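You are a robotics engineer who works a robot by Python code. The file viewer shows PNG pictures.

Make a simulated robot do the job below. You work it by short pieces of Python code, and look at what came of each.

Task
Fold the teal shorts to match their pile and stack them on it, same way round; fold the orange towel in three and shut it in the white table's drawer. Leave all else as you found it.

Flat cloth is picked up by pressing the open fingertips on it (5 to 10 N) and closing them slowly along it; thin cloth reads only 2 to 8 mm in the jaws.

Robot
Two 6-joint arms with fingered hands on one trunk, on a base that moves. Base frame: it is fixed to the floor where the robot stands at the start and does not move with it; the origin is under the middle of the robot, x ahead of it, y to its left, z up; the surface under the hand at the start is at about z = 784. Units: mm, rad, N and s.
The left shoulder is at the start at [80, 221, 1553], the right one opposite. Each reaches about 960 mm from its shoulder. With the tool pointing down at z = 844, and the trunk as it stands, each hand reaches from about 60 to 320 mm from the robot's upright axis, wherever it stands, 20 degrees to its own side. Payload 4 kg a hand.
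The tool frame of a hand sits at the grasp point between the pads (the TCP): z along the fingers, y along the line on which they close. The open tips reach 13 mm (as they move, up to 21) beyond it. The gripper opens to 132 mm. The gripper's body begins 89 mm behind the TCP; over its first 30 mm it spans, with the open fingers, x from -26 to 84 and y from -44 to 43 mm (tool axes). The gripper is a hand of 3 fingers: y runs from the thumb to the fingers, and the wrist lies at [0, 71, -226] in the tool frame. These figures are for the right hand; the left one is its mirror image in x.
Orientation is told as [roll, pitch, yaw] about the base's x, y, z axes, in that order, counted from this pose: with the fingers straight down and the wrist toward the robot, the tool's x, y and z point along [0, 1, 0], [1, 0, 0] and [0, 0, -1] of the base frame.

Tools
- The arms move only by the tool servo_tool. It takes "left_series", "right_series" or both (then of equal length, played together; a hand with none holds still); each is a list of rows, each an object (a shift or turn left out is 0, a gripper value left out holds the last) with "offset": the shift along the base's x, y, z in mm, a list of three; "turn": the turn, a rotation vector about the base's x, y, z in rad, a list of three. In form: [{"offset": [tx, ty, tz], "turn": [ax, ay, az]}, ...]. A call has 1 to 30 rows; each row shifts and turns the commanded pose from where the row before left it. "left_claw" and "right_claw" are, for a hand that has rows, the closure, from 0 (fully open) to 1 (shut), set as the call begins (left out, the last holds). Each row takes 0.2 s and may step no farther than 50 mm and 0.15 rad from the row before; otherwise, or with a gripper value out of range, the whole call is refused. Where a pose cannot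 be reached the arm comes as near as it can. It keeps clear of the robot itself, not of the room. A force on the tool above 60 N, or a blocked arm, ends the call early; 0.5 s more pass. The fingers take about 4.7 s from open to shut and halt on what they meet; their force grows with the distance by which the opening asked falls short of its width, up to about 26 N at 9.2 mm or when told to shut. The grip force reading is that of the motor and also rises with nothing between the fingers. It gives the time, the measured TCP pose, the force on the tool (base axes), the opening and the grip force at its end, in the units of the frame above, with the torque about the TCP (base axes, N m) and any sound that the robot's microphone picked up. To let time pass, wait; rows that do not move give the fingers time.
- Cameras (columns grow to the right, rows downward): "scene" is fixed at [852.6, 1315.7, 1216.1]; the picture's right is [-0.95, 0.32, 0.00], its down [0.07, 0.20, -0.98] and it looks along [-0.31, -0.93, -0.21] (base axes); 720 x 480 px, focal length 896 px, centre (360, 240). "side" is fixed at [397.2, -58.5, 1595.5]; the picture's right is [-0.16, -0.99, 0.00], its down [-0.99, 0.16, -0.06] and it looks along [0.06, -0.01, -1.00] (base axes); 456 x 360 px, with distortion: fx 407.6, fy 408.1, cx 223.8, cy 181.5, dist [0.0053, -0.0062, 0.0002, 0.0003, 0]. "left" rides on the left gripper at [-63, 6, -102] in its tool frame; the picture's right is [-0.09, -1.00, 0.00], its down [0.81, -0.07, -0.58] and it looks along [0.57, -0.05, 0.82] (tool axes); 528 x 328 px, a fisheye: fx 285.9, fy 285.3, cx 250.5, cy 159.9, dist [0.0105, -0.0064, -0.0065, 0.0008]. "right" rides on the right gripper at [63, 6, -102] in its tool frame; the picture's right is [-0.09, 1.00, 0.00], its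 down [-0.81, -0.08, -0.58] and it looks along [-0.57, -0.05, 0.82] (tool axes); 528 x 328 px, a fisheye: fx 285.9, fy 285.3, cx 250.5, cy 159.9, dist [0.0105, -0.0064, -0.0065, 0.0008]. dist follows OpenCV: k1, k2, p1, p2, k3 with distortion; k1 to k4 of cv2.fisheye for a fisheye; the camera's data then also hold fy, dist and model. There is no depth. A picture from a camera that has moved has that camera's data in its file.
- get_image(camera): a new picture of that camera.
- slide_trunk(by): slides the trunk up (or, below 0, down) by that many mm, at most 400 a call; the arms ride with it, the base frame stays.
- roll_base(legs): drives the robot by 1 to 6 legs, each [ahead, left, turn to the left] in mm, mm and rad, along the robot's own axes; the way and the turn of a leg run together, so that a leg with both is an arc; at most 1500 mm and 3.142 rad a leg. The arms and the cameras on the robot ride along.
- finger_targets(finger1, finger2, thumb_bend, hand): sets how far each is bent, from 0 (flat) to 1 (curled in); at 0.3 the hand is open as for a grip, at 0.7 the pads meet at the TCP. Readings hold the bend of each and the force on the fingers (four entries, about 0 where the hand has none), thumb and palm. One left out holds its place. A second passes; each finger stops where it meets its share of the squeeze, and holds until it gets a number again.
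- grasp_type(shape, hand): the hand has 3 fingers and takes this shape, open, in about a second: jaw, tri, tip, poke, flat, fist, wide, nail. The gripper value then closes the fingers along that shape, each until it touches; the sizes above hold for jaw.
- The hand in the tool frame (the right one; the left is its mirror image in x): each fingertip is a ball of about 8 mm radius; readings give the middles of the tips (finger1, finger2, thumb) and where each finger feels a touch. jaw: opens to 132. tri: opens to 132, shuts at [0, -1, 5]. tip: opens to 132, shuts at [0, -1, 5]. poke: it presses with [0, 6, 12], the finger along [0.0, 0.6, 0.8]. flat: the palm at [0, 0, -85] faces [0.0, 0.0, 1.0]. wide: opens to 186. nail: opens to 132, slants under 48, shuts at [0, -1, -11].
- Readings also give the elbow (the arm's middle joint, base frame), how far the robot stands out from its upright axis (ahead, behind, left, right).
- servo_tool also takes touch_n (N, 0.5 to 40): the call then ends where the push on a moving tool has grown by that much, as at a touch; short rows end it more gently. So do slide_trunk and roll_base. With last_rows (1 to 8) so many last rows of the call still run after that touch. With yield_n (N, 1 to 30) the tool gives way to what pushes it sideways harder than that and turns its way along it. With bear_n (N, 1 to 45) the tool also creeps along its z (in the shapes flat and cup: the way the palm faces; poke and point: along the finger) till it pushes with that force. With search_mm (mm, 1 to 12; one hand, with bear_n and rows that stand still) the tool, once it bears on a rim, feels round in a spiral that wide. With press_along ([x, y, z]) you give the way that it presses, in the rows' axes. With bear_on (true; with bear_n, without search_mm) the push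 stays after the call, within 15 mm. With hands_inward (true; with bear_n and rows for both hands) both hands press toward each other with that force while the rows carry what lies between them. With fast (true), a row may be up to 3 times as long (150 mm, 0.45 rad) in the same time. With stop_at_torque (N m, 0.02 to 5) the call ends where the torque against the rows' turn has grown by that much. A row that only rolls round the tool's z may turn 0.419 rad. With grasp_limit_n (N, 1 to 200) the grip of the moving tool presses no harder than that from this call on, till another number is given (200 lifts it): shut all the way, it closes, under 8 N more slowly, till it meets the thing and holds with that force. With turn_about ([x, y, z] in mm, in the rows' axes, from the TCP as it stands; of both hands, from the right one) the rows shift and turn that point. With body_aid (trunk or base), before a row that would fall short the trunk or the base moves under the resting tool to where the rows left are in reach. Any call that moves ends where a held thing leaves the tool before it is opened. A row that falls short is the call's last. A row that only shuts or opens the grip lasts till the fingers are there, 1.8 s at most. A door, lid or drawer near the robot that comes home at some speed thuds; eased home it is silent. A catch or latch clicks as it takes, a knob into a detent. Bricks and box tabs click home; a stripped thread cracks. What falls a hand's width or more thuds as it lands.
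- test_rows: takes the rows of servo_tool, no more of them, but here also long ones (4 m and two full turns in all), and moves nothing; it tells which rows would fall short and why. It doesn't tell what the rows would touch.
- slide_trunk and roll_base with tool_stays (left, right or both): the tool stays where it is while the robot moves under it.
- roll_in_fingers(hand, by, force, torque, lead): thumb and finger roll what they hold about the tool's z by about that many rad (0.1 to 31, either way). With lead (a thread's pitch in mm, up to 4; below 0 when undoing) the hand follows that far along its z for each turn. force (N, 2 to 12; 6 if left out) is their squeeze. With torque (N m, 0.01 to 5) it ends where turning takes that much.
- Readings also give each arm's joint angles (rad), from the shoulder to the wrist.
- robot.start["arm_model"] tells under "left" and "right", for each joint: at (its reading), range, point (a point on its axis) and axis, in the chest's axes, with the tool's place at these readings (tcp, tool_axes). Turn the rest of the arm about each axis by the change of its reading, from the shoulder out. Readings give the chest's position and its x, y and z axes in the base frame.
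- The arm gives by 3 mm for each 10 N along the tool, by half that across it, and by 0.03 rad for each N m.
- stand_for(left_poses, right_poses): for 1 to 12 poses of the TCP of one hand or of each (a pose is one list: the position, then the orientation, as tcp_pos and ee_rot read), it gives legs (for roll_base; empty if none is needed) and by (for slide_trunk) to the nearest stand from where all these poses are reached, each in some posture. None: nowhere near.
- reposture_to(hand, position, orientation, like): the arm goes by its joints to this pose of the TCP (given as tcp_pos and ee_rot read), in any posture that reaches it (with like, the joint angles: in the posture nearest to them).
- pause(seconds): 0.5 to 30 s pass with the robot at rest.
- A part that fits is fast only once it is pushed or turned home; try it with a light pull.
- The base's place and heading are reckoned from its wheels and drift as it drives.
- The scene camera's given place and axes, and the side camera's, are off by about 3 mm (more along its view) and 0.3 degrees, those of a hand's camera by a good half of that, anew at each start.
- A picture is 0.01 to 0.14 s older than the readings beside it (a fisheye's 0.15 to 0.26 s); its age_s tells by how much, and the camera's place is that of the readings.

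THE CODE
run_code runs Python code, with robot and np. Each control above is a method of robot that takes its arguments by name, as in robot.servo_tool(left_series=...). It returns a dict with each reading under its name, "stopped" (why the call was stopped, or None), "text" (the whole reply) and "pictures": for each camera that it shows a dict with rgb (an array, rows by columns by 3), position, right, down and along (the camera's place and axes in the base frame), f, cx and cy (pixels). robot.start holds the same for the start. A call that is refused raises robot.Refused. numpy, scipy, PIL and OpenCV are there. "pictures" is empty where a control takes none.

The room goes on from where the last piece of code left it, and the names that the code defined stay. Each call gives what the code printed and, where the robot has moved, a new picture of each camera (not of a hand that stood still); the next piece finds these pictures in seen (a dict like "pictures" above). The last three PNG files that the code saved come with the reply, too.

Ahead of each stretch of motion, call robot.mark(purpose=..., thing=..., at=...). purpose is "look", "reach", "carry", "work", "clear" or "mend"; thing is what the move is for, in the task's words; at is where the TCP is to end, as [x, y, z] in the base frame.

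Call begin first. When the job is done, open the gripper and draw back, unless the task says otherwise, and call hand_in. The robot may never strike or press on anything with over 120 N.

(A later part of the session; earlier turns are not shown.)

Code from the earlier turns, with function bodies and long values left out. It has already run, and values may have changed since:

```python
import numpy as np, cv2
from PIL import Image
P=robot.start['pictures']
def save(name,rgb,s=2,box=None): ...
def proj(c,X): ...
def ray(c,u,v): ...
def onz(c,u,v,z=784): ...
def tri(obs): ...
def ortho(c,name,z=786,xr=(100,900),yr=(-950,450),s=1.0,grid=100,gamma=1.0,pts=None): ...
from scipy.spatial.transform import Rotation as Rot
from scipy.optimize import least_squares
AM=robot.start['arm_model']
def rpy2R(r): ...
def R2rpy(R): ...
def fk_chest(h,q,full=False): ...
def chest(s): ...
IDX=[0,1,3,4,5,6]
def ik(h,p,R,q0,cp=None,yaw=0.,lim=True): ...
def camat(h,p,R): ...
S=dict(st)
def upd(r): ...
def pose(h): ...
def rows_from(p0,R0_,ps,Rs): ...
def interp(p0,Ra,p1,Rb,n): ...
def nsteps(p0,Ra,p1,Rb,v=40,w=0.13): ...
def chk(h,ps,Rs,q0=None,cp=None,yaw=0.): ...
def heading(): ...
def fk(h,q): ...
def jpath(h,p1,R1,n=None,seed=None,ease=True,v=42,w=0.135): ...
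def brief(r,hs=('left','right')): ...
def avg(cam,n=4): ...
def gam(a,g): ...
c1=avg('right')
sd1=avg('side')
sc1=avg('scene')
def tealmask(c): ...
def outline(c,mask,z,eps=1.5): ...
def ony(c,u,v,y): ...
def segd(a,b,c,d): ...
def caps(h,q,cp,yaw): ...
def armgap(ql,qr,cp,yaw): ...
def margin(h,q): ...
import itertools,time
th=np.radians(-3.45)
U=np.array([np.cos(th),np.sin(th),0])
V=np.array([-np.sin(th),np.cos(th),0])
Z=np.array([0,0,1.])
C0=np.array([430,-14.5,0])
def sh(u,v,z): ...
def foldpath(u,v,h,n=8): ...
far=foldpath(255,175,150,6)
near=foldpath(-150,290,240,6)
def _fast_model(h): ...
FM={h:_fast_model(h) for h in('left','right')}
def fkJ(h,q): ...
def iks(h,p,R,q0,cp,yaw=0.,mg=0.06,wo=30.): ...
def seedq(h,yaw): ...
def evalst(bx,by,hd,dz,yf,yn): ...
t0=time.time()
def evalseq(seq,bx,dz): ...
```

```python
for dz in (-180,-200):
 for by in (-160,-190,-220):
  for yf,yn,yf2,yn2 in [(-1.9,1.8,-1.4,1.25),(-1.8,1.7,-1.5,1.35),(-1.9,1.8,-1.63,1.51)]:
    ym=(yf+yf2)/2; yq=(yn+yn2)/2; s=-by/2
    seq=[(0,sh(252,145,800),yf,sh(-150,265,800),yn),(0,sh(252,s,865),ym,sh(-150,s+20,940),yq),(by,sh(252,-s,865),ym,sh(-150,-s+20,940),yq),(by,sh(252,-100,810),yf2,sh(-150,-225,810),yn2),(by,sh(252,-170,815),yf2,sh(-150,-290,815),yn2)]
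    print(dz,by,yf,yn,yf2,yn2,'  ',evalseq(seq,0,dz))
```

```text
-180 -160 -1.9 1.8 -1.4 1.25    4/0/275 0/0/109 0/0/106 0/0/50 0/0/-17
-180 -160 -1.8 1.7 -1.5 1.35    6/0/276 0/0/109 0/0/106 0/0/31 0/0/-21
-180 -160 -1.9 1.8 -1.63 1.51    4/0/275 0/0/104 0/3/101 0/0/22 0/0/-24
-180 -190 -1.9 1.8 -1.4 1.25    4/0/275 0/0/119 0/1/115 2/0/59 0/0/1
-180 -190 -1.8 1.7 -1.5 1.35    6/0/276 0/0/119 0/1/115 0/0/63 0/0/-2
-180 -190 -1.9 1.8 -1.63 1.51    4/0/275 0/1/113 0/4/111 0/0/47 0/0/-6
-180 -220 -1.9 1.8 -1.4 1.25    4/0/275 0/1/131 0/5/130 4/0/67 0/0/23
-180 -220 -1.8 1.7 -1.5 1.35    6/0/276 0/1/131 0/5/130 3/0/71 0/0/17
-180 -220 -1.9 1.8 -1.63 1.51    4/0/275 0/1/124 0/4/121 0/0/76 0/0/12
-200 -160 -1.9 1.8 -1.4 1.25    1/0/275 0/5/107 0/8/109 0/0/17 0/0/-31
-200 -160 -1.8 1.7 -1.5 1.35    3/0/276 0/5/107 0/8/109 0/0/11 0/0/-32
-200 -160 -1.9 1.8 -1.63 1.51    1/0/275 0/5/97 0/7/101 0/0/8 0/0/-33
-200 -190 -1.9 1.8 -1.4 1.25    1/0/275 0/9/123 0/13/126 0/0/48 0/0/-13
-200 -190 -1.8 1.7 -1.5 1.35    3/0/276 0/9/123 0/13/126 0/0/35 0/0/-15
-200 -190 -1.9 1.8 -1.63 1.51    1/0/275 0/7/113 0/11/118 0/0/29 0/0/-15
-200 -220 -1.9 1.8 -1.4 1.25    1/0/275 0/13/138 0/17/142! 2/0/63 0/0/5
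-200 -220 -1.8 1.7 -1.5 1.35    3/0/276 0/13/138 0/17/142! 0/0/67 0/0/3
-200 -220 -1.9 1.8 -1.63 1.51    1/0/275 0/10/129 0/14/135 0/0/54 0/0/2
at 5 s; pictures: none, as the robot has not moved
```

```python
def both_paths(tl=None,tr=None,n=None,v=46,w=0.146,seeds=(None,None)):
    tg={'left':tl,'right':tr}; sd={'left':seeds[0],'right':seeds[1]}
    if n is None: n=max(len(jpath(h,t[0],t[1],seed=sd[h],v=v,w=w)[0]) for h,t in tg.items() if t is not None)
    return {h:jpath(h,t[0],t[1],n=n,seed=sd[h]) for h,t in tg.items() if t is not None}
def series(paths): return {h+'_series':rows_from(*pose(h),*pr) for h,pr in paths.items()}
def gaps(paths):
    cp=np.array(S['chest position']); n=len(list(paths.values())[0][0]); q={h:np.array(S[h+'_joint angles']) for h in('left','right')}; out=[]
    for i in range(n):
        e=0
        for h in paths:
            q[h],e1,o,_=iks(h,paths[h][0][i],paths[h][1][i],q[h],cp,heading(),mg=0.0,wo=300); e=max(e,e1)
        out.append('%d%s'%(armgap(q['left'],q['right'],cp,heading()),'!%d'%e if e>2 else ''))
    return ' '.join(out)
GF=sh(255,146,0); GN=sh(-152,265,0); print(GF,GN)
YF,YN=-1.9,1.8
cp=np.array(S['chest position'])
qf,e,o,Rf=iks('right',GF+Z*(800+195),rpy2R([0,0,YF]),seedq('right',YF),cp); print(qf,e,o,R2rpy(Rf))
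qf,e,o,Rf=iks('right',GF+Z*(845+195),rpy2R([0,0,YF]),seedq('right',YF),cp); print(qf,e,o,R2rpy(Rf))
qn,e,o,Rn=iks('left',GN+Z*(845+195),rpy2R([0,0,YN]),seedq('left',YN),cp); print(qn,e,o)
paths=both_paths((GN+Z*1040,rpy2R([0,0,YN])),(GF+Z*1040,rpy2R([0,0,YF])),seeds=(qn,qf))
print(len(paths['left'][0])); print(np.c_[paths['left'][0],paths['right'][0],[R2rpy(R) for R in paths['right'][1]]].round(1)); print(gaps(paths))
```

```text
[693.32 115.89   0.  ] [294.22 259.17   0.  ]
[-0.43  0.94  0.    0.3   0.69 -0.79  1.94] 0.30404021298863304 3.3893126072882995 [ 0.05  0.03 -1.91]
[-0.43  0.9   0.    0.53  0.59 -1.    2.11] 1.214175959108492e-13 1.3243570128482348e-14 [ 0.   0.  -1.9]
[ 0.49 -0.42  0.    2.31  0.72 -1.95  1.58] 0.10552771516987502 2.0172846968705698
35
[[ 542.1  166.3  883.4  226.1 -538.2  953.    -0.1    0.1    1.4]
 [ 540.3  173.8  882.6  263.4 -540.   949.    -0.2    0.     1.3]
 [ 538.   181.3  882.1  300.5 -540.3  947.1   -0.3   -0.     1.3]
 [ 535.1  188.7  882.   337.2 -539.1  947.1   -0.4   -0.1    1.2]
 [ 531.8  195.9  882.3  373.3 -536.7  948.7   -0.5   -0.2    1.2]
 [ 528.1  202.9  882.9  408.7 -533.1  951.8   -0.6   -0.3    1.2]
 [ 523.8  209.8  883.8  443.  -528.3  956.2   -0.6   -0.3    1.1]
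 [ 519.2  216.5  885.1  476.1 -522.5  961.5   -0.7   -0.4    1.1]
 [ 514.   222.9  886.7  508.1 -515.8  967.6   -0.7   -0.5    1. ]
 [ 508.5  229.   888.7  538.6 -508.   974.1   -0.8   -0.6    1. ]
 [ 502.5  234.9  890.9  567.8 -499.4  980.7   -0.8   -0.7    0.9]
 [ 496.2  240.5  893.5  595.5 -489.8  987.4   -0.8   -0.8    0.9]
 [ 489.5  245.8  896.5  621.8 -479.3  993.7   -0.8   -0.9    0.8]
 [ 482.5  250.7  899.7  646.5 -467.8  999.6   -0.7   -1.     0.7]
 [ 475.1  255.3  903.3  669.6 -455.2 1004.9   -0.6   -1.1    0.5]
 [ 467.4  259.5  907.1  691.2 -441.4 1009.4   -0.4   -1.2    0.3]
 [ 459.5  263.3  911.3  711.1 -426.3 1013.    -0.2   -1.2    0. ]
 [ 451.3  266.7  915.9  729.3 -409.8 1015.7    0.1   -1.2   -0.3]
 [ 442.8  269.7  920.7  745.8 -391.7 1017.5    0.3   -1.2   -0.6]
 [ 434.2  272.3  925.8  760.4 -372.  1018.4    0.5   -1.1   -0.9]
 [ 425.3  274.5  931.3  773.  -350.6 1018.4    0.6   -1.1   -1. ]
 [ 416.3  276.3  937.1  783.6 -327.3 1017.8    0.7   -1.    -1.2]
 [ 407.1  277.6  943.2  792.  -302.1 1016.6    0.7   -0.9   -1.3]
 [ 397.8  278.5  949.5  798.1 -275.1 1015.1    0.7   -0.8   -1.3]
 [ 388.5  278.9  956.2  801.8 -246.2 1013.4    0.7   -0.7   -1.4]
 [ 379.   278.9  963.3  803.  -215.5 1011.8    0.7   -0.6   -1.4]
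 [ 369.5  278.4  970.6  801.6 -183.  1010.5    0.7   -0.5   -1.5]
 [ 360.   277.5  978.2  797.5 -149.  1009.8    0.6   -0.4   -1.5]
 [ 350.4  276.2  986.1  790.6 -113.5 1009.9    0.5   -0.3   -1.6]
 [ 340.9  274.4  994.4  781.   -76.8 1011.     0.5   -0.2   -1.6]
 [ 331.4  272.2 1002.9  768.6  -39.2 1013.5    0.4   -0.2   -1.7]
 [ 322.   269.6 1011.7  753.6   -0.8 1017.4    0.3   -0.1   -1.7]
 [ 312.6  266.5 1020.9  735.9   38.  1023.1    0.2   -0.1   -1.8]
 [ 303.4  263.  1030.3  715.8   77.  1030.6    0.1   -0.    -1.8]
 [ 294.2  259.2 1040.   693.3  115.9 1040.     0.    -0.    -1.9]]
252 259 265 271 276 281 286 290 294 298 301 304 307 309 311 313 314 315 316 317 317 317 317 316 316 315 314 312 309 305 300 294 289 282 269
at 5 s; pictures: none, as the robot has not moved
```

```python
def softpath(h,ps,rpys,mg=0.03,q=None):
    cp=np.array(S['chest position']); q=np.array(S[h+'_joint angles']) if q is None else q; Rs=[]; info=[]
    for p,r in zip(ps,rpys):
        R=r if np.ndim(r)==2 else rpy2R(r)
        q,e,o,B=iks(h,p,R,q,cp,heading(),mg=mg,wo=10.); Rs.append(B if o>0.3 else R); info.append((round(e),round(o)))
    return (list(ps),Rs),info,q
def lerp(a,b,ts): return [np.array(a,float)+(np.array(b,float)-np.array(a,float))*t for t in ts]
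def ease(n,k=0.5):
    t=np.arange(1,n+1)/n; return (1-k)*t+k*(0.5-0.5*np.cos(np.pi*t))
def stepmax(ser): return {h:(round(max(np.linalg.norm(r['offset']) for r in v)),round(max(np.linalg.norm(r['turn']) for r in v),3)) for h,v in ser.items()}
n=28; ts=np.arange(1,n+1)/n; te=ease(n)
pr,ir,_=softpath('right',lerp(S['right_tcp_pos'],GF+Z*1030,te),lerp(S['right_ee_rot'],[0,0,YF],ts))
pl,il,_=softpath('left',lerp(S['left_tcp_pos'],GN+Z*1030,te),lerp(S['left_ee_rot'],[0,0,YN],ts))
print(ir,il); paths={'left':pl,'right':pr}; ser=series(paths); print(stepmax(ser)); print(gaps(paths))
print(robot.test_rows(**ser)['text'])
```

```text
[(0, 0), (0, 0), (0, 0), (0, 0), (0, 0), (0, 0), (0, 3), (0, 11), (0, 18), (0, 24), (0, 28), (0, 31), (0, 32), (0, 32), (0, 29), (0, 25), (0, 20), (0, 13), (0, 4), (0, 0), (0, 0), (0, 0), (0, 0), (0, 0), (0, 0), (0, 0), (0, 0), (0, 0)] [(0, 1), (0, 7), (0, 10), (0, 13), (0, 16), (0, 22), (1, 28), (1, 33), (1, 39), (1, 45), (1, 50), (1, 56), (1, 61), (1, 67), (1, 73), (1, 78), (2, 85), (2, 91), (2, 98), (3, 105), (3, 112), (4, 120), (4, 127), (4, 133), (4, 139), (0, 2), (0, 1), (0, 0)]
{'left_series': (14, np.float64(2.391)), 'right_series': (38, np.float64(0.198))}
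249 282 303 310 313 314 314 314 314 315 316 301 286 266 244 230 207 179 147 110 37 37 107 122 148 271 273 273
left hand would fall short: row 21, 22, 23 (row 21: joint 5 at its end (1 is at the shoulder); short by 13.0 mm and 0.367 rad; another posture of the arm reaches the last pose; with body_aid the robot looks for a place from which the rows are in reach)
right hand would fall short: row 22 (row 22: the arm would meet the other arm; short by 20.0 mm and 0.07 rad; another posture of the arm reaches the last pose; with body_aid the robot looks for a place from which the rows are in reach)
left fingertips at the last pose, as now bent (base frame): [[289.0, 335.0, 1025.0], [265.0, 329.0, 1025.0], [311.0, 187.0, 1025.0]]
right fingertips at the last pose, as now bent (base frame): [[681.0, 42.0, 1025.0], [658.0, 50.0, 1025.0], [717.0, 187.0, 1026.0]]
at 5 s; pictures: scene, side
```

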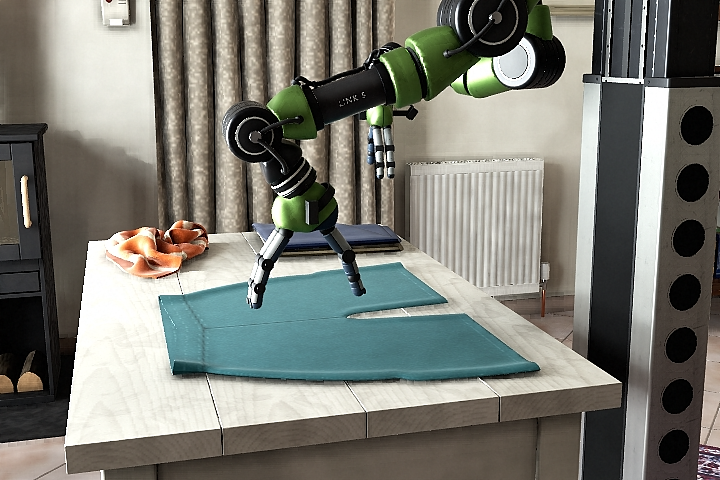

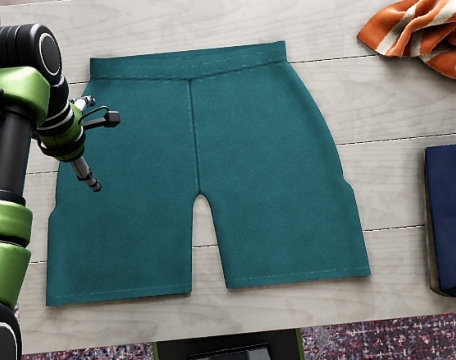

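```python
from scipy.spatial.transform import Slerp
def resample(h,ps,Rs,n=None,v=46,w=0.14,start=None):
    p0,Ra=pose(h) if start is None else start
    Pp=np.array([p0]+list(ps)); RR=Rot.from_matrix(np.array([Ra]+list(Rs)))
    d=np.maximum(np.linalg.norm(np.diff(Pp,axis=0),axis=1)/v,(RR[1:]*RR[:-1].inv()).magnitude()/w)+1e-6
    s=np.r_[0,np.cumsum(d)]
    if n is None: n=int(np.ceil(s[-1]))
    t=np.minimum(np.arange(1,n+1)/n*s[-1],s[-1])
    return [np.array([np.interp(x,s,Pp[:,k]) for k in range(3)]) for x in t],list(Slerp(s,RR)(t).as_matrix())
pr=resample('right',*pr); n=len(pr[0]); print(n)
pl=jpath('left',GN+Z*1030,rpy2R([0,0,YN]),n=n,seed=qn)
paths={'left':pl,'right':pr}; ser=series(paths); print(stepmax(ser)); print(gaps(paths))
print(np.array([R2rpy(R) for R in pl[1]])[::3], np.array(pl[0])[::3].round())
t=robot.test_rows(**ser)['text']; print(t)
```

```text
28
{'left_series': (17, np.float64(0.071)), 'right_series': (44, np.float64(0.138))}
252 259 266 273 277 280 281 283 284 285 284 282 278 273 267 261 255 251 250 254 262 260 257 259 266 275 280 273
[[ 0.01 -0.02  0.07]
 [ 0.02 -0.06  0.28]
 [ 0.02 -0.1   0.48]
 [ 0.02 -0.13  0.68]
 [ 0.01 -0.14  0.89]
 [-0.01 -0.13  1.08]
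 [-0.02 -0.11  1.27]
 [-0.02 -0.08  1.46]
 [-0.01 -0.05  1.63]
 [ 0.    0.    1.8 ]] [[ 541.  168.  883.]
 [ 531.  196.  881.]
 [ 514.  221.  884.]
 [ 491.  243.  891.]
 [ 463.  260.  903.]
 [ 432.  272.  920.]
 [ 398.  278.  941.]
 [ 363.  278.  966.]
 [ 328.  271.  996.]
 [ 294.  259. 1030.]]
every row is in reach
left fingertips at the last pose, as now bent (base frame): [[288.0, 334.0, 1025.0], [265.0, 329.0, 1025.0], [311.0, 186.0, 1025.0]]
right fingertips at the last pose, as now bent (base frame): [[681.0, 42.0, 1025.0], [658.0, 49.0, 1025.0], [717.0, 187.0, 1026.0]]
at 5 s; pictures: scene, side
```

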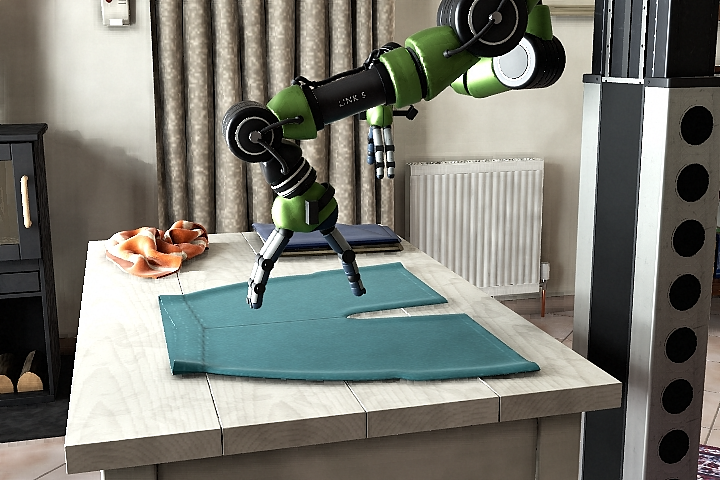

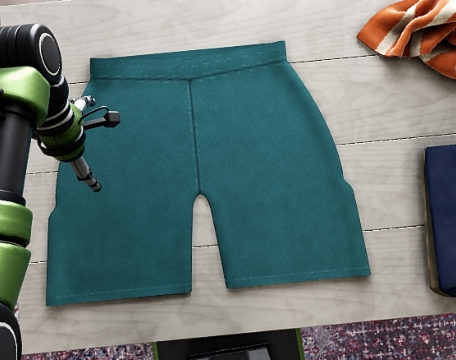

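```python
robot.mark(purpose='reach',thing='teal shorts, left waist and hem corners',at=[693,116,805])
r=upd(robot.servo_tool(**ser,left_claw=0.55,right_claw=0.55)); brief(r)
if r['stopped'] is None and min(r['left_tcp_pos'][2],r['right_tcp_pos'][2])>1020:
    r=upd(robot.slide_trunk(by=-190)); brief(r)
print(S['left_fingertips'],S['right_fingertips'])
```

```text
t 11.8 stopped: None
left [293.0, 259.5, 1029.0] [0.003, -0.005, 1.796] F [0.8, 0.4, 0.4] open 58.8 grip 0.0 q [0.496, -0.417, 0.0, 2.264, 0.726, -1.955, 1.546]
right [693.5, 115.2, 1030.2] [-0.003, -0.002, -1.892] F [0.2, -0.3, 0.3] open 58.8 grip 0.0 q [-0.428, 0.901, 0.0, 0.497, 0.607, -0.976, 2.08]
chest [3.3, 1.1, 1557.1] base [-3.0, 1.0, -0.002]
left joints allow a turn about the tool's z of: [0.0, 0.0] | right joints allow a turn about the tool's z of: [0.524, -0.175]
t 14.7 stopped: None
left [293.6, 259.1, 840.3] [0.002, -0.005, 1.796] F [0.8, 0.1, 0.4] open 58.8 grip 0.1 q [0.494, -0.415, 0.0, 2.265, 0.728, -1.955, 1.552]
right [692.9, 115.5, 840.7] [-0.003, -0.002, -1.892] F [0.0, -0.1, 0.3] open 58.8 grip 0.0 q [-0.428, 0.899, 0.0, 0.499, 0.606, -0.976, 2.082]
chest [2.9, 1.1, 1367.5] base [-3.0, 1.0, -0.002]
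[[-12.5, 38.3, 5.4], [11.6, 38.1, 5.2], [-0.4, -39.2, 4.1]] [[12.2, 36.8, 4.6], [-11.7, 37.3, 5.3], [0.4, -38.7, 3.5]]
at 15 s; pictures: scene, right, left, side
```

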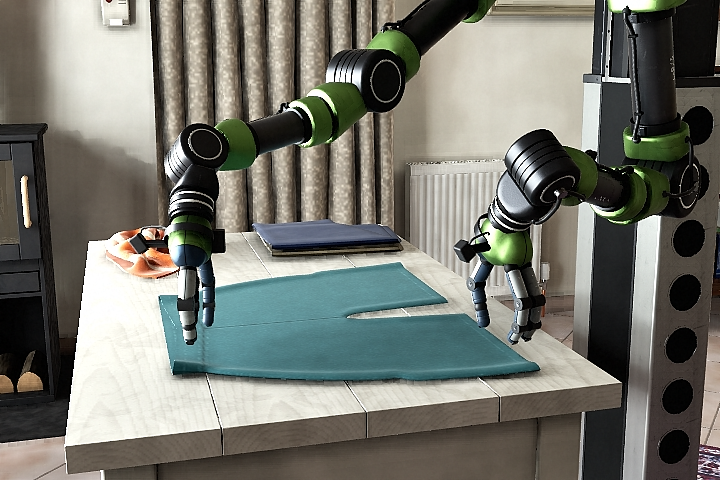

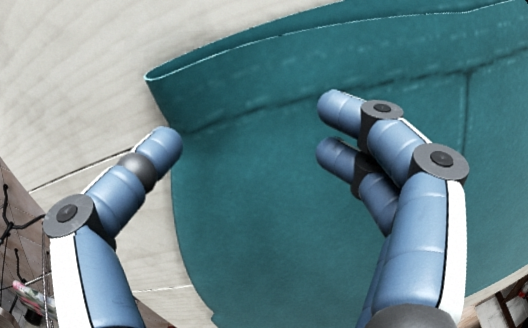

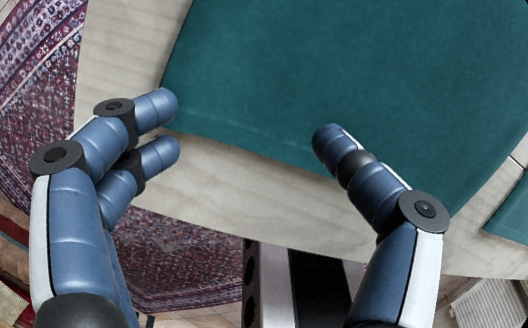

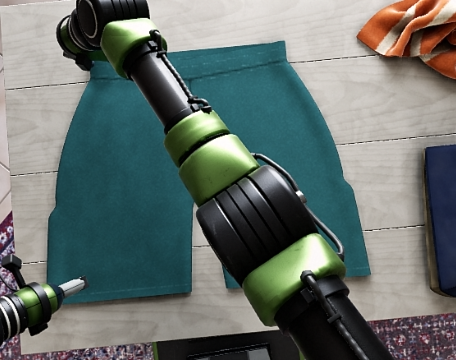

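```python
def tips(h):
    p,R=pose(h); return np.array([p+R@np.array(t) for t in S[h+'_fingertips']])
cl=avg('left',2); cr=avg('right',2)
a=ortho(cl,'a.png',z=789,xr=(200,400),yr=(150,380),s=3,grid=50,gamma=0.8,pts=tips('left'))
b=ortho(cr,'b.png',z=789,xr=(580,780),yr=(0,230),s=3,grid=50,gamma=0.8,pts=tips('right'))
Image.fromarray(np.hstack([a,b])).save('a.png')
import os; os.remove('b.png')
print(tips('left'),tips('right'))
```

```text
[[297.22 299.25 835.07]
 [273.77 293.67 835.31]
 [302.73 221.   836.  ]] [[692.84  76.73 836.14]
 [670.    83.8  835.51]
 [705.49 152.09 837.12]]
at 15 s; pictures: a.png
```

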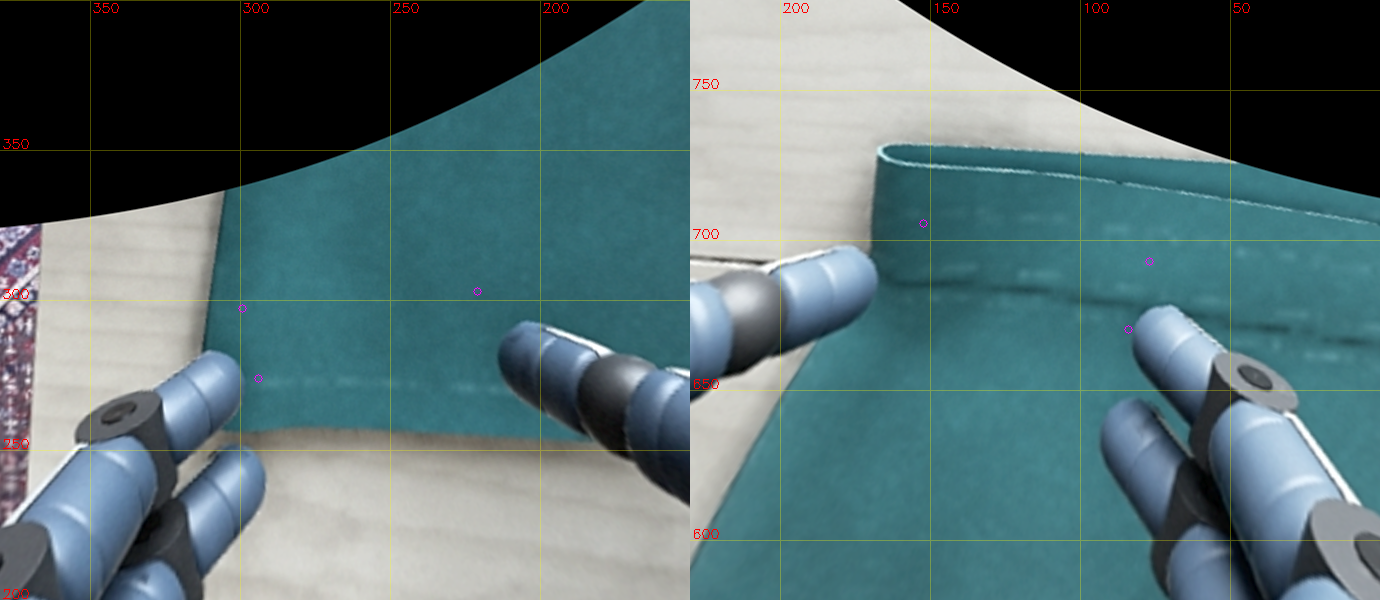

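```python
def still(n): return [{'offset':[0,0,0]} for i in range(n)]
dn=[{'offset':[0,0,-z]} for z in (12,10,6,3)]
r=upd(robot.servo_tool(left_series=dn+still(6),right_series=dn+still(6),bear_n=7)); brief(r)
print(S['left_finger forces'],S['right_finger forces'],S['left_fingertips'],S['right_fingertips'])
```

```text
t 15.6 stopped: None
left [293.1, 260.0, 813.9] [0.003, -0.003, 1.796] F [0.6, -0.5, 0.6] open 58.8 grip 0.1 q [0.497, -0.424, 0.0, 2.196, 0.709, -1.897, 1.491]
right [691.9, 114.8, 820.0] [-0.003, -0.004, -1.901] F [-0.1, -0.3, -0.1] open 58.8 grip 0.0 q [-0.428, 1.0, 0.0, 0.23, 0.681, -0.836, 1.963]
chest [3.1, 1.2, 1367.4] base [-3.0, 1.0, -0.002]
right hand out of reach, approached as far as the arm can: row 2 (row 2: the arm is stretched; short by 6.0 mm and 0.0 rad) | left joints allow a turn about the tool's z of: [0.175, 0.0] | right joints allow a turn about the tool's z of: [0.0, 0.0]
[0.0, 0.0, 0.0, 0.0, 0.0, 0.0] [0.0, 0.0, 0.0, 0.0, 0.1, 0.0] [[-12.5, 38.3, 5.4], [11.6, 38.1, 5.2], [-0.4, -39.2, 4.1]] [[12.2, 36.8, 4.6], [-11.7, 37.3, 5.3], [0.4, -38.7, 3.5]]
at 16 s; pictures: scene, right, left, side
```

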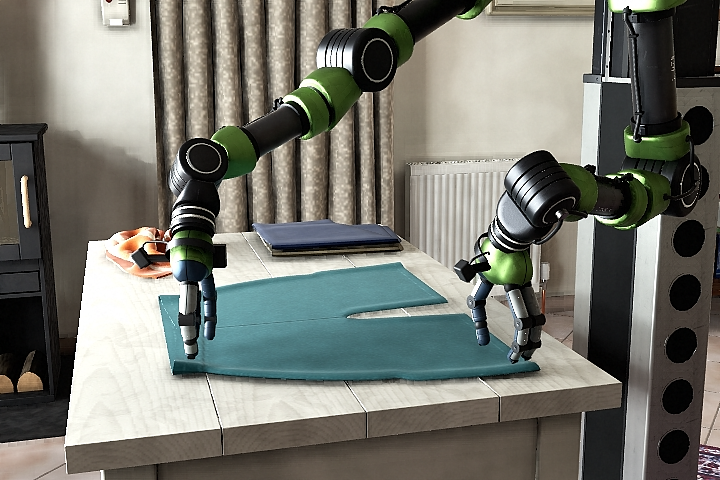

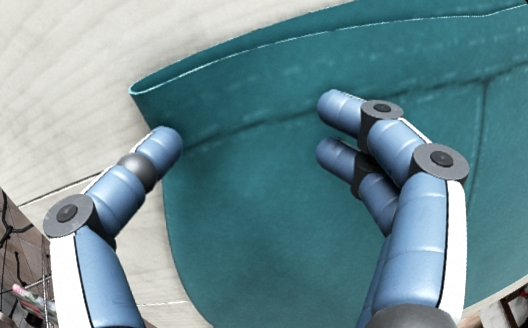

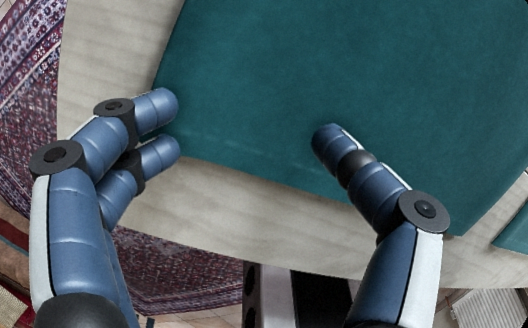

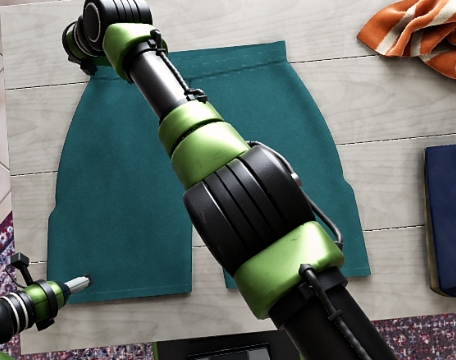

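```python
r=upd(robot.slide_trunk(by=-35,tool_stays='both')); brief(r)
r=upd(robot.servo_tool(left_series=[{'offset':[0,0,-4]}]+still(8),right_series=[{'offset':[0,0,-9]}]+still(8),bear_n=7)); brief(r)
print(S['left_finger forces'],S['right_finger forces'],S['left_fingertips'],S['right_fingertips'])
```

```text
t 17.3 stopped: None
left [293.2, 259.6, 813.3] [0.003, -0.003, 1.796] F [0.5, -0.1, 0.6] open 58.8 grip 0.0 q [0.496, -0.424, 0.0, 2.194, 0.707, -1.895, 1.492]
right [691.8, 114.7, 819.8] [-0.005, -0.004, -1.901] F [-0.3, 0.1, 0.1] open 58.8 grip 0.2 q [-0.428, 1.007, 0.0, 0.22, 0.682, -0.834, 1.96]
chest [3.0, 1.1, 1367.0] base [-3.0, 1.0, -0.002]
right hand out of reach, approached as far as the arm can: row 1
t 18.0 stopped: None
left [292.9, 259.6, 807.0] [0.003, -0.003, 1.796] F [0.4, 0.8, 0.4] open 58.8 grip 0.1 q [0.496, -0.426, 0.0, 2.178, 0.703, -1.883, 1.478]
right [691.2, 113.6, 817.5] [-0.005, -0.004, -1.901] F [0.2, 0.0, -0.2] open 58.8 grip 0.1 q [-0.428, 1.005, 0.0, 0.216, 0.688, -0.829, 1.955]
chest [3.1, 1.1, 1366.9] base [-3.0, 1.0, -0.002]
right hand out of reach, approached as far as the arm can: row 1 (row 1: the arm is stretched; short by 7.0 mm and 0.0 rad) | left joints allow a turn about the tool's z of: [0.175, 0.0] | right joints allow a turn about the tool's z of: [0.0, 0.0]
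[0.0, 0.0, 0.1, 0.1, 0.1, 0.0] [0.0, 0.0, 0.1, 0.0, 0.1, 0.1] [[-12.5, 38.3, 5.4], [11.6, 38.1, 5.2], [-0.4, -39.2, 4.1]] [[12.2, 36.8, 4.6], [-11.7, 37.3, 5.3], [0.4, -38.7, 3.5]]
at 18 s; pictures: scene, left, side
```

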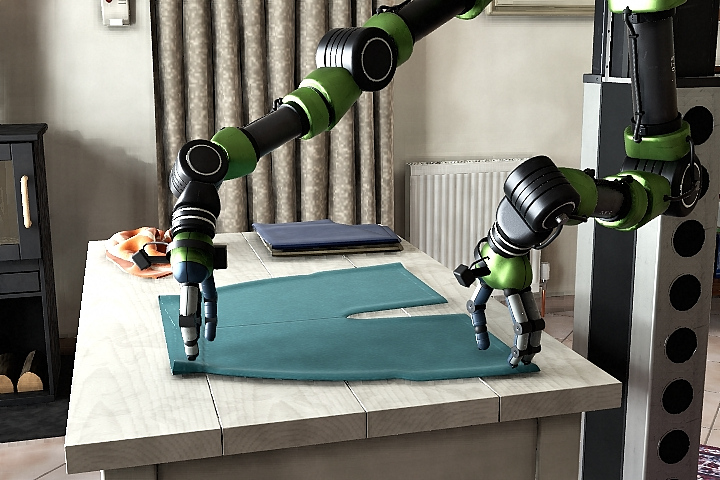

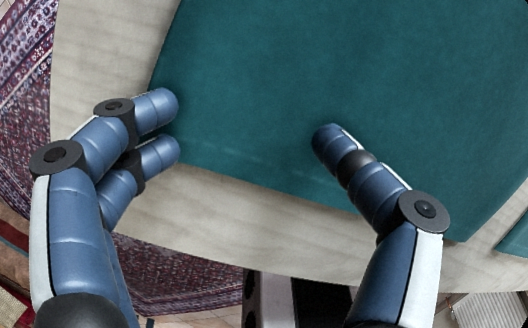

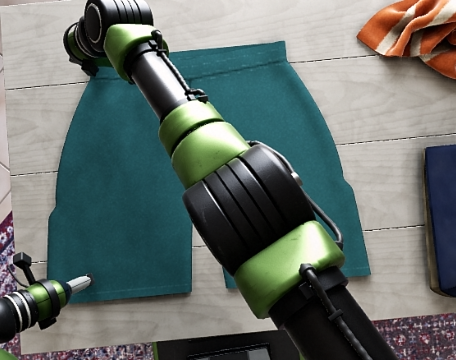

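```python
r=upd(robot.servo_tool(left_series=[{'offset':[0,0,17]}]*2,right_series=[{'offset':[0.7,0.8,14]}]*2)); brief(r)
r=upd(robot.slide_trunk(by=-35)); brief(r)
if S['chest position'][2]<1340:
    r=upd(robot.servo_tool(left_series=still(8),right_series=still(8),bear_n=7)); brief(r)
print(S['left_finger forces'],S['right_finger forces'],S['left_fingertips'],S['right_fingertips'])
```

```text
t 19.0 stopped: None
left [293.2, 259.4, 840.5] [0.003, -0.005, 1.796] F [0.6, 0.4, 0.0] open 58.8 grip 0.0 q [0.496, -0.415, 0.0, 2.271, 0.728, -1.96, 1.553]
right [693.6, 116.1, 844.7] [-0.005, -0.004, -1.901] F [-0.2, -0.4, 0.0] open 58.8 grip 0.0 q [-0.429, 0.892, 0.0, 0.531, 0.593, -0.991, 2.108]
chest [3.2, 1.3, 1366.2] base [-3.0, 1.0, -0.002]
left joints allow a turn about the tool's z of: [0.0, 0.0] | right joints allow a turn about the tool's z of: [0.524, -0.175]
t 20.1 stopped: None
left [293.0, 260.1, 807.1] [0.002, -0.003, 1.796] F [0.6, -0.2, 0.3] open 58.8 grip 0.0 q [0.499, -0.414, 0.0, 2.272, 0.73, -1.963, 1.552]
right [693.3, 116.1, 810.4] [-0.005, -0.004, -1.901] F [-0.1, 0.3, 0.3] open 58.8 grip 0.0 q [-0.429, 0.892, 0.0, 0.529, 0.593, -0.991, 2.108]
chest [2.7, 1.1, 1331.8] base [-3.0, 1.0, -0.002]
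t 21.9 stopped: None
left [292.9, 259.5, 799.9] [0.0, -0.003, 1.796] F [0.7, 1.0, 7.5] open 58.8 grip 0.1 q [0.496, -0.415, 0.0, 2.251, 0.724, -1.944, 1.536]
right [693.9, 116.2, 800.5] [-0.003, -0.002, -1.901] F [-1.3, -0.7, 7.3] open 59.1 grip 0.1 q [-0.429, 0.937, 0.0, 0.408, 0.623, -0.927, 2.054]
chest [1.4, 0.5, 1331.9] base [-3.0, 1.0, -0.002]
left joints allow a turn about the tool's z of: [0.0, 0.0] | right joints allow a turn about the tool's z of: [0.524, 0.0]
[0.0, 0.0, 0.0, 0.0, 0.0, 0.1] [0.0, 0.0, 0.0, 0.1, 0.0, 0.0] [[-12.5, 38.3, 5.4], [11.6, 38.1, 5.2], [-0.4, -39.2, 4.1]] [[11.8, 38.2, 5.6], [-11.3, 37.6, 4.4], [-0.6, -37.9, 4.2]]
at 22 s; pictures: scene, right, left, side
```

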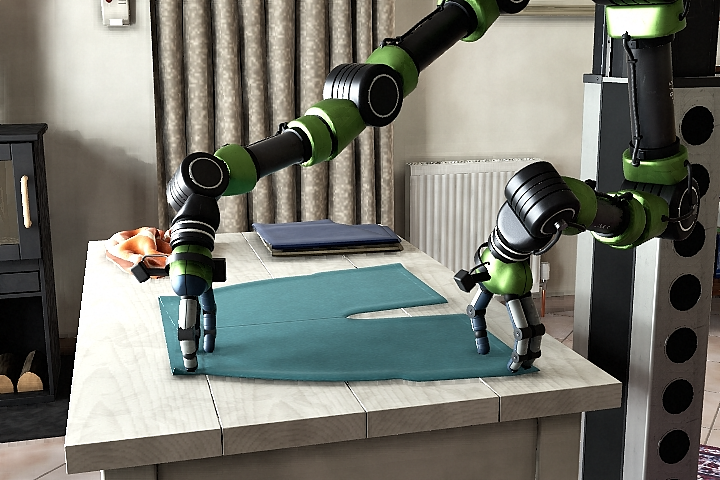

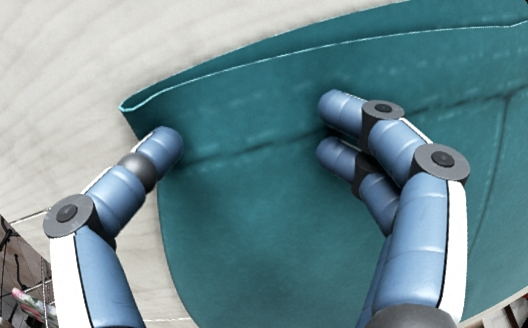

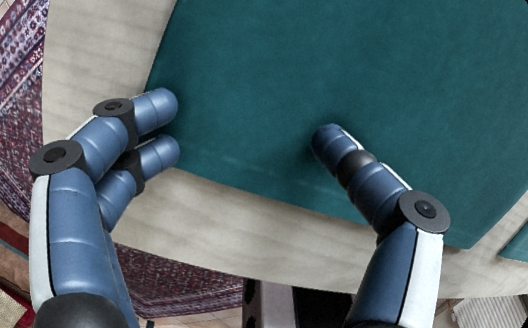

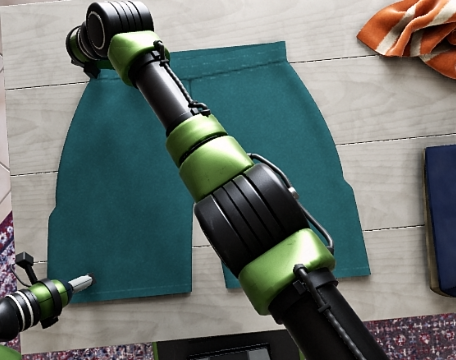

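```python
robot.mark(purpose='work',thing='teal shorts: pinch up the left corners',at=[685,90,800])
dl=-pose('left')[1][:,1]*[1,1,0]; dr=pose('right')[1][:,1]*[1,1,0]
L=[{'offset':list(map(float,dl*2.6))}]*10+still(4); Rr=[{'offset':list(map(float,dr*2.6))}]*10+still(4)
r=upd(robot.servo_tool(left_series=L,right_series=Rr,bear_n=7,left_claw=1,right_claw=1)); brief(r)
print(S['left_finger forces'],S['right_finger forces'],S['left_fingertips'],S['right_fingertips'])
```

```text
t 25.6 stopped: None
left [304.7, 235.6, 799.7] [-0.002, -0.007, 1.799] F [0.3, 0.0, 5.7] open 1.2 grip 25.9 q [0.382, -0.426, 0.0, 2.26, 0.721, -1.866, 1.621]
right [688.4, 90.6, 801.1] [-0.009, -0.002, -1.901] F [-0.5, 0.0, 6.5] open 1.5 grip 26.6 q [-0.396, 0.794, 0.0, 0.695, 0.585, -1.063, 2.119]
chest [6.2, -0.1, 1331.6] base [-3.0, 1.0, -0.002]
left joints allow a turn about the tool's z of: [0.175, -1.222] | right joints allow a turn about the tool's z of: [0.524, -0.349] | the left forearm leant on something, up to 49 N | hardest press of base, trunk or arm so far: 49 N
[0.0, 0.1, 0.0, 0.0, 0.1, 0.0] [0.1, 0.0, 0.0, 0.0, 0.0, 0.0] [[-12.3, 2.3, 5.5], [11.7, 3.0, 3.9], [0.3, -12.3, 3.1]] [[11.8, 9.1, 4.2], [-12.1, 7.4, 6.4], [0.7, -10.9, 3.6]]
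at 26 s; hardest press of base, trunk or arm so far: 49 N; pictures: scene, right, left, side
```

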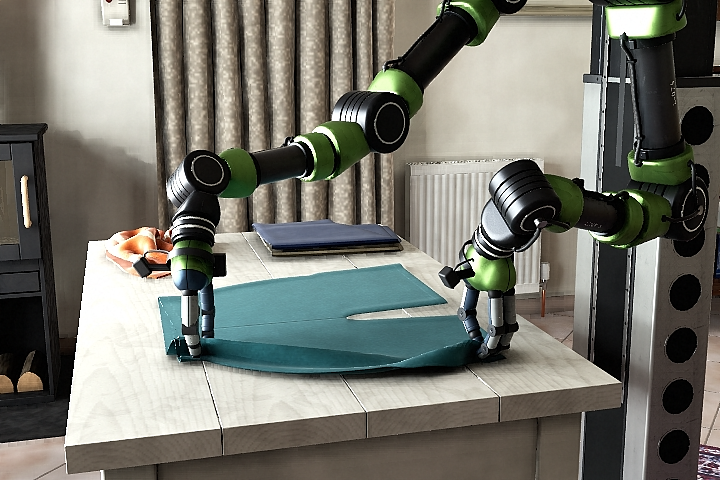

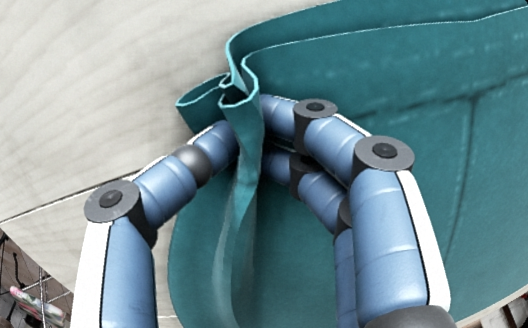

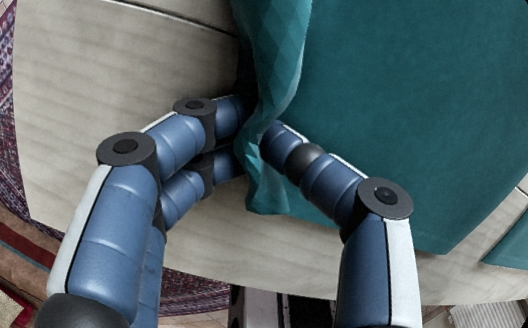

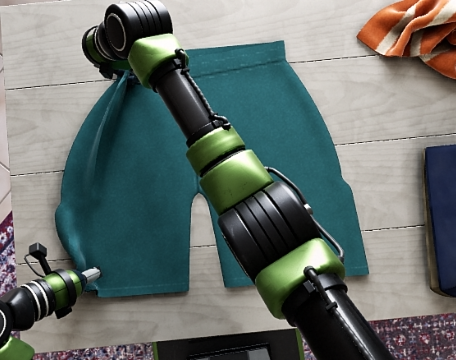

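```python
print(r['text'])
sc=avg('scene',2); save('a.png',gam(sc['rgb'],0.7),4,(500,80,720,330))
print([onz(sd1,u,v,z).round() for u,v in [(189,355),(269,344),(152,343),(300,328)] for z in (250,350)])
for u in (575,598,628,645,715): print(u,[ony(sc1,u,250,y).round() for y in (-115,0,115)])
for q in ([0.496,-0.415,0,2.251,0.724,-1.944,1.536],S['left_joint angles']):
    p,R,pts=fk_chest('left',np.array(q),True); print(np.array(pts)[[3,4,5]].round())
```

```text
time: 25.6
left_tcp_pos: [304.7, 235.6, 799.7]
left_ee_rot: [-0.002, -0.007, 1.799]
left_force: [0.3, 0.0, 5.7]
left_mean force: [0.05, 0.85, 7.17]
left_moment: [-0.02, 0.06, 0.02]
left_opening: 1.2
left_grip_force: 25.9
left_shape: jaw
left_bend: [0.72, 0.72, 0.67]
left_finger forces: [0.0, 0.1, 0.0, 0.0, 0.1, 0.0]
left_fingertips: [[-12.3, 2.3, 5.5], [11.7, 3.0, 3.9], [0.3, -12.3, 3.1]]
left_joint angles: [0.382, -0.426, 0.0, 2.26, 0.721, -1.866, 1.621]
left_elbow: [-32.0, 176.0, 971.0]
right_tcp_pos: [688.4, 90.6, 801.1]
right_ee_rot: [-0.009, -0.002, -1.901]
right_force: [-0.5, 0.0, 6.5]
right_mean force: [-1.69, -0.1, 8.84]
right_moment: [-0.01, 0.03, 0.01]
right_opening: 1.5
right_grip_force: 26.6
right_shape: jaw
right_bend: [0.7, 0.7, 0.69]
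right_finger forces: [0.1, 0.0, 0.0, 0.0, 0.0, 0.0]
right_fingertips: [[11.8, 9.1, 4.2], [-12.1, 7.4, 6.4], [0.7, -10.9, 3.6]]
right_joint angles: [-0.396, 0.794, 0.0, 0.695, 0.585, -1.063, 2.119]
right_elbow: [351.0, -107.0, 1092.0]
left joints allow a turn about the tool's z of: [0.175, -1.222]
right joints allow a turn about the tool's z of: [0.524, -0.349]
the left forearm leant on something, up to 49 N
trunk travel left (down, up): [-581.0, 259.0]
robot x, y, heading: [-3.0, 1.0, -0.002]
stands out: [780.0, 290.0, 360.0, 320.0]
chest position: [6.2, -0.1, 1331.6]
chest axes: [[1.0, 0.0, -0.005], [0.0, 1.0, 0.0002], [0.005, -0.0002, 1.0]]
hardest press of base, trunk or arm so far: 49 N
[array([-61., 129., 250.]), array([-27., 115., 350.]), array([ -68., -132.,  250.]), array([ -33., -126.,  350.]), array([ -5., 241., 250.]), array([ 25., 219., 350.]), array([ -34., -239.,  250.]), array([  -2., -226.,  350.])]
575 [array([ -57., -115.,  837.]), array([ 16.,   0., 868.]), array([ 90., 115., 898.])]
598 [array([-107., -115.,  834.]), array([-30.,   0., 864.]), array([ 47., 115., 895.])]
628 [array([-174., -115.,  829.]), array([-92.,   0., 860.]), array([ -9., 115., 891.])]
645 [array([-213., -115.,  826.]), array([-127.,    0.,  857.]), array([-42., 115., 889.])]
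715 [array([-379., -115.,  814.]), array([-280.,    0.,  846.]), array([-181.,  115.,  878.])]
[[ -26.  166. -362.]
 [  76.  220. -370.]
 [ 273.  327. -308.]]
[[ -35.  176. -361.]
 [  72.  219. -369.]
 [ 280.  303. -308.]]
at 26 s; hardest press of base, trunk or arm so far: 49 N; pictures: a.png
```

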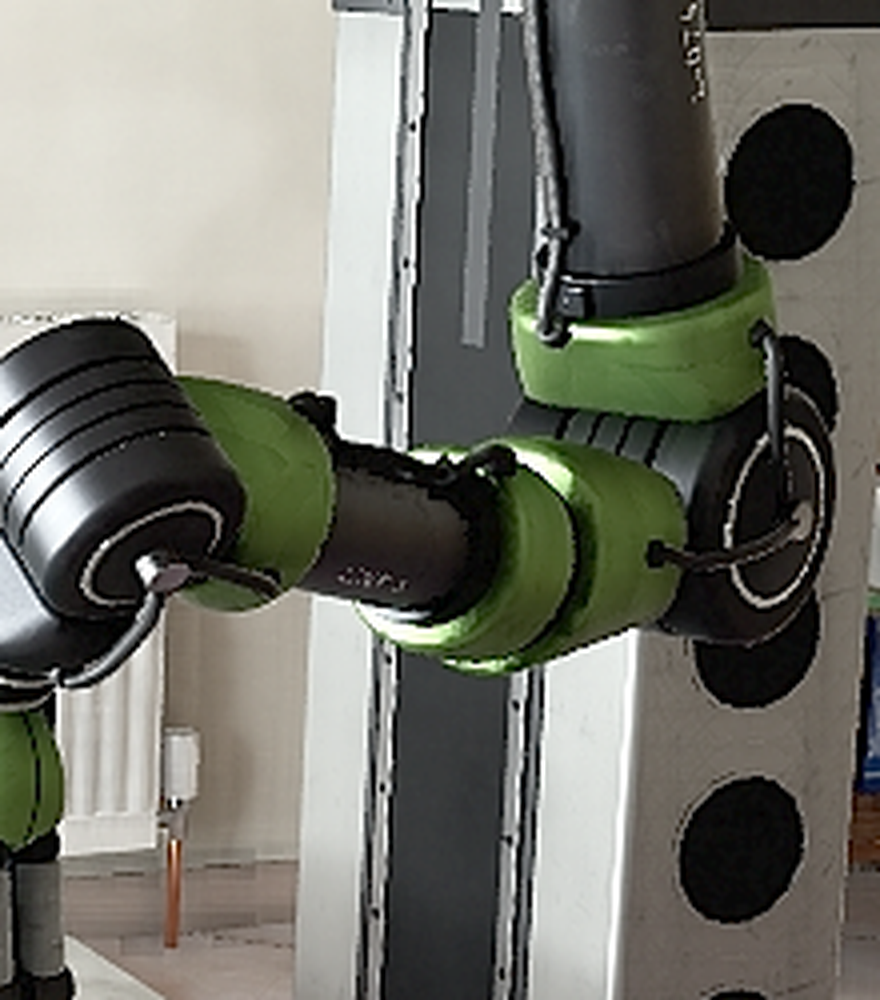

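```python
_ang=np.linspace(0,2*np.pi,24,endpoint=False)
def colgap(h,q):
    p,R,pts=fk_chest(h,np.array(q),True); E=pts[3]; d=pts[5]-pts[0]; d[2]=0
    a=np.cross(pts[3]-pts[1],pts[5]-pts[3]); a/=np.linalg.norm(a); f=np.cross(a,[0,0,1.])
    Q=np.array([E+a*s+f*62*c for s in np.linspace(-76,76,9) for c in np.linspace(-1,1,9)])
    dx=Q[:,0]+53; dy=np.abs(Q[:,1])-115
    D=np.where((dx<0)&(dy<0),np.maximum(dx,dy),np.hypot(np.maximum(dx,0),np.maximum(dy,0)))
    return D.min()
for q in ([0.496,-0.426,0,2.178,0.703,-1.883,1.478],[0.496,-0.415,0,2.251,0.724,-1.944,1.536],S['left_joint angles']): print(colgap('left',q))
def uv(p): d=np.array(p)-C0; return np.array([d@U,d@V,p[2]])
print(uv(S['left_tcp_pos']),uv(S['right_tcp_pos']))
cp=np.array([3,0,1331.6]); q=np.array(S['left_joint angles'])
for (u,v,z,yaw,pit) in [(-140,242,800,1.8,0),(-125,240,812,1.7,0),(-115,230,830,1.62,0),(-110,210,855,1.55,0),(-110,180,885,1.5,0),(-115,150,910,1.5,0),(-130,120,925,1.5,0),(-150,110,930,1.5,0),(-150,110,930,1.7,0),(-150,110,900,1.5,0)]:
    q,e,o,B=iks('left',sh(u,v,z),rpy2R([0,pit,yaw]),q,cp,mg=0.03); print(u,v,z,yaw,q,round(e),round(o),R2rpy(B),round(colgap('left',q)))
```

```text
-13.051439060951779
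-9.58644536221098
-14.940969419925864
[-140.12  242.11  799.7 ] [251.61 120.46 801.1 ]
-140 242 800 1.8 [ 0.38 -0.41  0.    2.25  0.73 -1.88  1.64] 0 0 [-0.  -0.   1.8] -12
-125 240 812 1.7 [ 0.34 -0.34  0.    2.24  0.74 -1.96  1.63] 0 0 [0.  0.  1.7] 5
-115 230 830 1.62 [ 0.28 -0.32  0.    2.28  0.75 -1.98  1.66] 0 2 [-0.03 -0.01  1.64] 11
-110 210 855 1.55 [ 0.19 -0.32  0.    2.36  0.75 -1.98  1.72] 0 5 [-0.07 -0.02  1.6 ] 5
-110 180 885 1.5 [ 0.08 -0.31  0.    2.44  0.77 -1.98  1.83] 0 7 [-0.09 -0.01  1.57] 19
-115 150 910 1.5 [-0.03 -0.29  0.    2.5   0.78 -1.98  1.97] 0 6 [-0.09  0.01  1.56] 34
-130 120 925 1.5 [-0.13 -0.27  0.    2.54  0.81 -1.98  2.12] 1 4 [-0.04  0.04  1.56] 46
-150 110 930 1.5 [-0.08 -0.29  0.    2.54  0.94 -1.98  2.2 ] 2 10 [0.05 0.14 1.59] 39
-150 110 930 1.7 [-0.15 -0.26  0.    2.54  0.83 -1.98  2.35] 1 7 [0.11 0.05 1.7 ] 48
-150 110 900 1.5 [-0.21 -0.33  0.    2.51  0.75 -1.94  2.08] 0 0 [0.  0.  1.5] 55
at 26 s; hardest press of base, trunk or arm so far: 49 N; pictures: none, as the robot has not moved
```

```python
def spline(wp,n):
    from scipy.interpolate import PchipInterpolator
    wp=np.array(wp,float); t=np.linspace(0,1,len(wp)); return PchipInterpolator(t,wp)(np.arange(1,n+1)/n)
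def way(h,wps,n,uvf=True,mg=0.03):
    p=uv(S[h+'_tcp_pos']) if uvf else np.array(S[h+'_tcp_pos']); r0=np.array(S[h+'_ee_rot'])
    r0[2]+=2*np.pi*np.round((wps[0][5]-r0[2])/(2*np.pi))
    W=spline([list(p)+list(r0)]+wps,n)
    ps=[sh(*w[:3]) if uvf else w[:3] for w in W]
    return softpath(h,ps,[w[3:] for w in W],mg=mg)
def softpath(h,ps,rpys,mg=0.03,q=None):
    cp=np.array(S['chest position']); q=np.array(S[h+'_joint angles']) if q is None else q; Rs=[]; info=[]
    for p,r in zip(ps,rpys):
        R=r if np.ndim(r)==2 else rpy2R(r)
        q,e,o,B=iks(h,p,R,q,cp,heading(),mg=mg,wo=30.); Rs.append(B if o>0.3 else R); info.append((round(e),round(o),round(colgap(h,q))))
    return (list(ps),Rs),info,q
n=14
pl,il,ql=way('left',[[-122,241,810,0,0,1.72],[-112,232,828,0,0,1.65],[-108,212,852,0,0,1.58],[-108,182,880,0,0,1.55],[-112,150,902,0,0,1.52],[-125,120,915,0,0,1.5]],n)
pr,ir,qr=way('right',[[252,119,811,0,0,-1.9],[252,111,830,0,0,-1.88],[252,94,852,0,0,-1.85],[252,68,872,0,0,-1.82],[252,36,887,0,0,-1.8],[252,5,892,0,0,-1.78]],n)
print(il,ql);print(ir,qr); paths={'left':pl,'right':pr}; ser=series(paths); print(stepmax(ser),gaps(paths))
cp2=np.array([3,-230,1331.6])
print(iks('right',sh(252,5,892),rpy2R([0,0,-1.78]),qr,cp2)[:3])
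for rl,yl,rr,yr in [(0,1.3,0,-1.5),(0.3,1.3,0.4,-1.5),(0.5,1.3,0.6,-1.45)]:
    a=iks('left',sh(-152,-228,812),Rot.from_euler('x',rl).as_matrix()@rpy2R([0,0,yl]),ql,cp2); b=iks('right',sh(255,-105,812),Rot.from_euler('x',rr).as_matrix()@rpy2R([0,0,yr]),qr,cp2)
    print(a[:3],b[:3],armgap(a[0],b[0],cp2,0),colgap('left',a[0]))
print(robot.test_rows(**ser)['text'])
```

```text
[(0, 0, -7), (0, 0, 1), (0, 0, 8), (0, 0, 12), (0, 2, 13), (0, 3, 9), (0, 4, 5), (0, 4, 8), (0, 5, 15), (0, 5, 22), (0, 5, 29), (0, 4, 36), (0, 4, 43), (0, 3, 48)] [-0.15 -0.27  0.    2.51  0.77 -1.98  2.08]
[(0, 0, 315), (0, 0, 313), (0, 0, 312), (0, 0, 310), (0, 0, 309), (0, 0, 308), (0, 0, 307), (0, 0, 307), (0, 0, 307), (0, 0, 306), (0, 0, 306), (0, 0, 306), (0, 0, 306), (0, 0, 307)] [-0.22  0.66  0.    1.2   0.63 -1.54  2.08]
{'left_series': (18, np.float64(0.035)), 'right_series': (16, np.float64(0.013))} 249 244 240 233 225 215 205 194 182 173 164 156 149 142
(array([-0.55,  1.12,  0.  ,  0.32,  0.59, -1.  ,  2.11]), np.float64(4.2537719614005497e-13), np.float64(2.925318289994067e-14))
(array([-0.65, -0.31,  0.  ,  2.22,  0.64, -1.6 ,  2.08]), np.float64(1.3923737144427707e-13), np.float64(1.2782731364535497e-14)) (array([-0.39,  0.92,  0.  ,  0.48,  0.7 , -1.24,  1.7 ]), np.float64(7.416922671097773e-13), np.float64(1.1044837175122867e-12)) 46.70990175696312 86.95378052070541
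(array([-0.83, -0.17,  0.  ,  2.13,  0.39, -1.78,  2.28]), np.float64(2.1268859807002749e-13), np.float64(1.1447239926879545e-14)) (array([-0.26,  0.82,  0.  ,  0.55,  1.13, -1.29,  1.45]), np.float64(1.2710574864626038e-13), np.float64(3.152525956604329e-14)) 4.736737960125083 91.06370003752276
(array([-0.93, -0.08,  0.  ,  2.03,  0.26, -1.9 ,  2.36]), np.float64(4.0194366942304643e-13), np.float64(1.852253677034233e-14)) (array([-0.21,  0.89,  0.  ,  0.3 ,  1.36, -1.33,  1.16]), np.float64(0.06858223913885536), np.float64(0.9249343651688622)) 0.32349260497147725 91.11137122307169
every row is in reach
left fingertips at the last pose, as now bent (base frame): [[319.0, 114.0, 908.0], [295.0, 115.0, 908.0], [307.0, 100.0, 910.0]]
right fingertips at the last pose, as now bent (base frame): [[689.0, -35.0, 887.0], [666.0, -28.0, 886.0], [681.0, -13.0, 888.0]]
at 26 s; hardest press of base, trunk or arm so far: 49 N; pictures: scene, side
```

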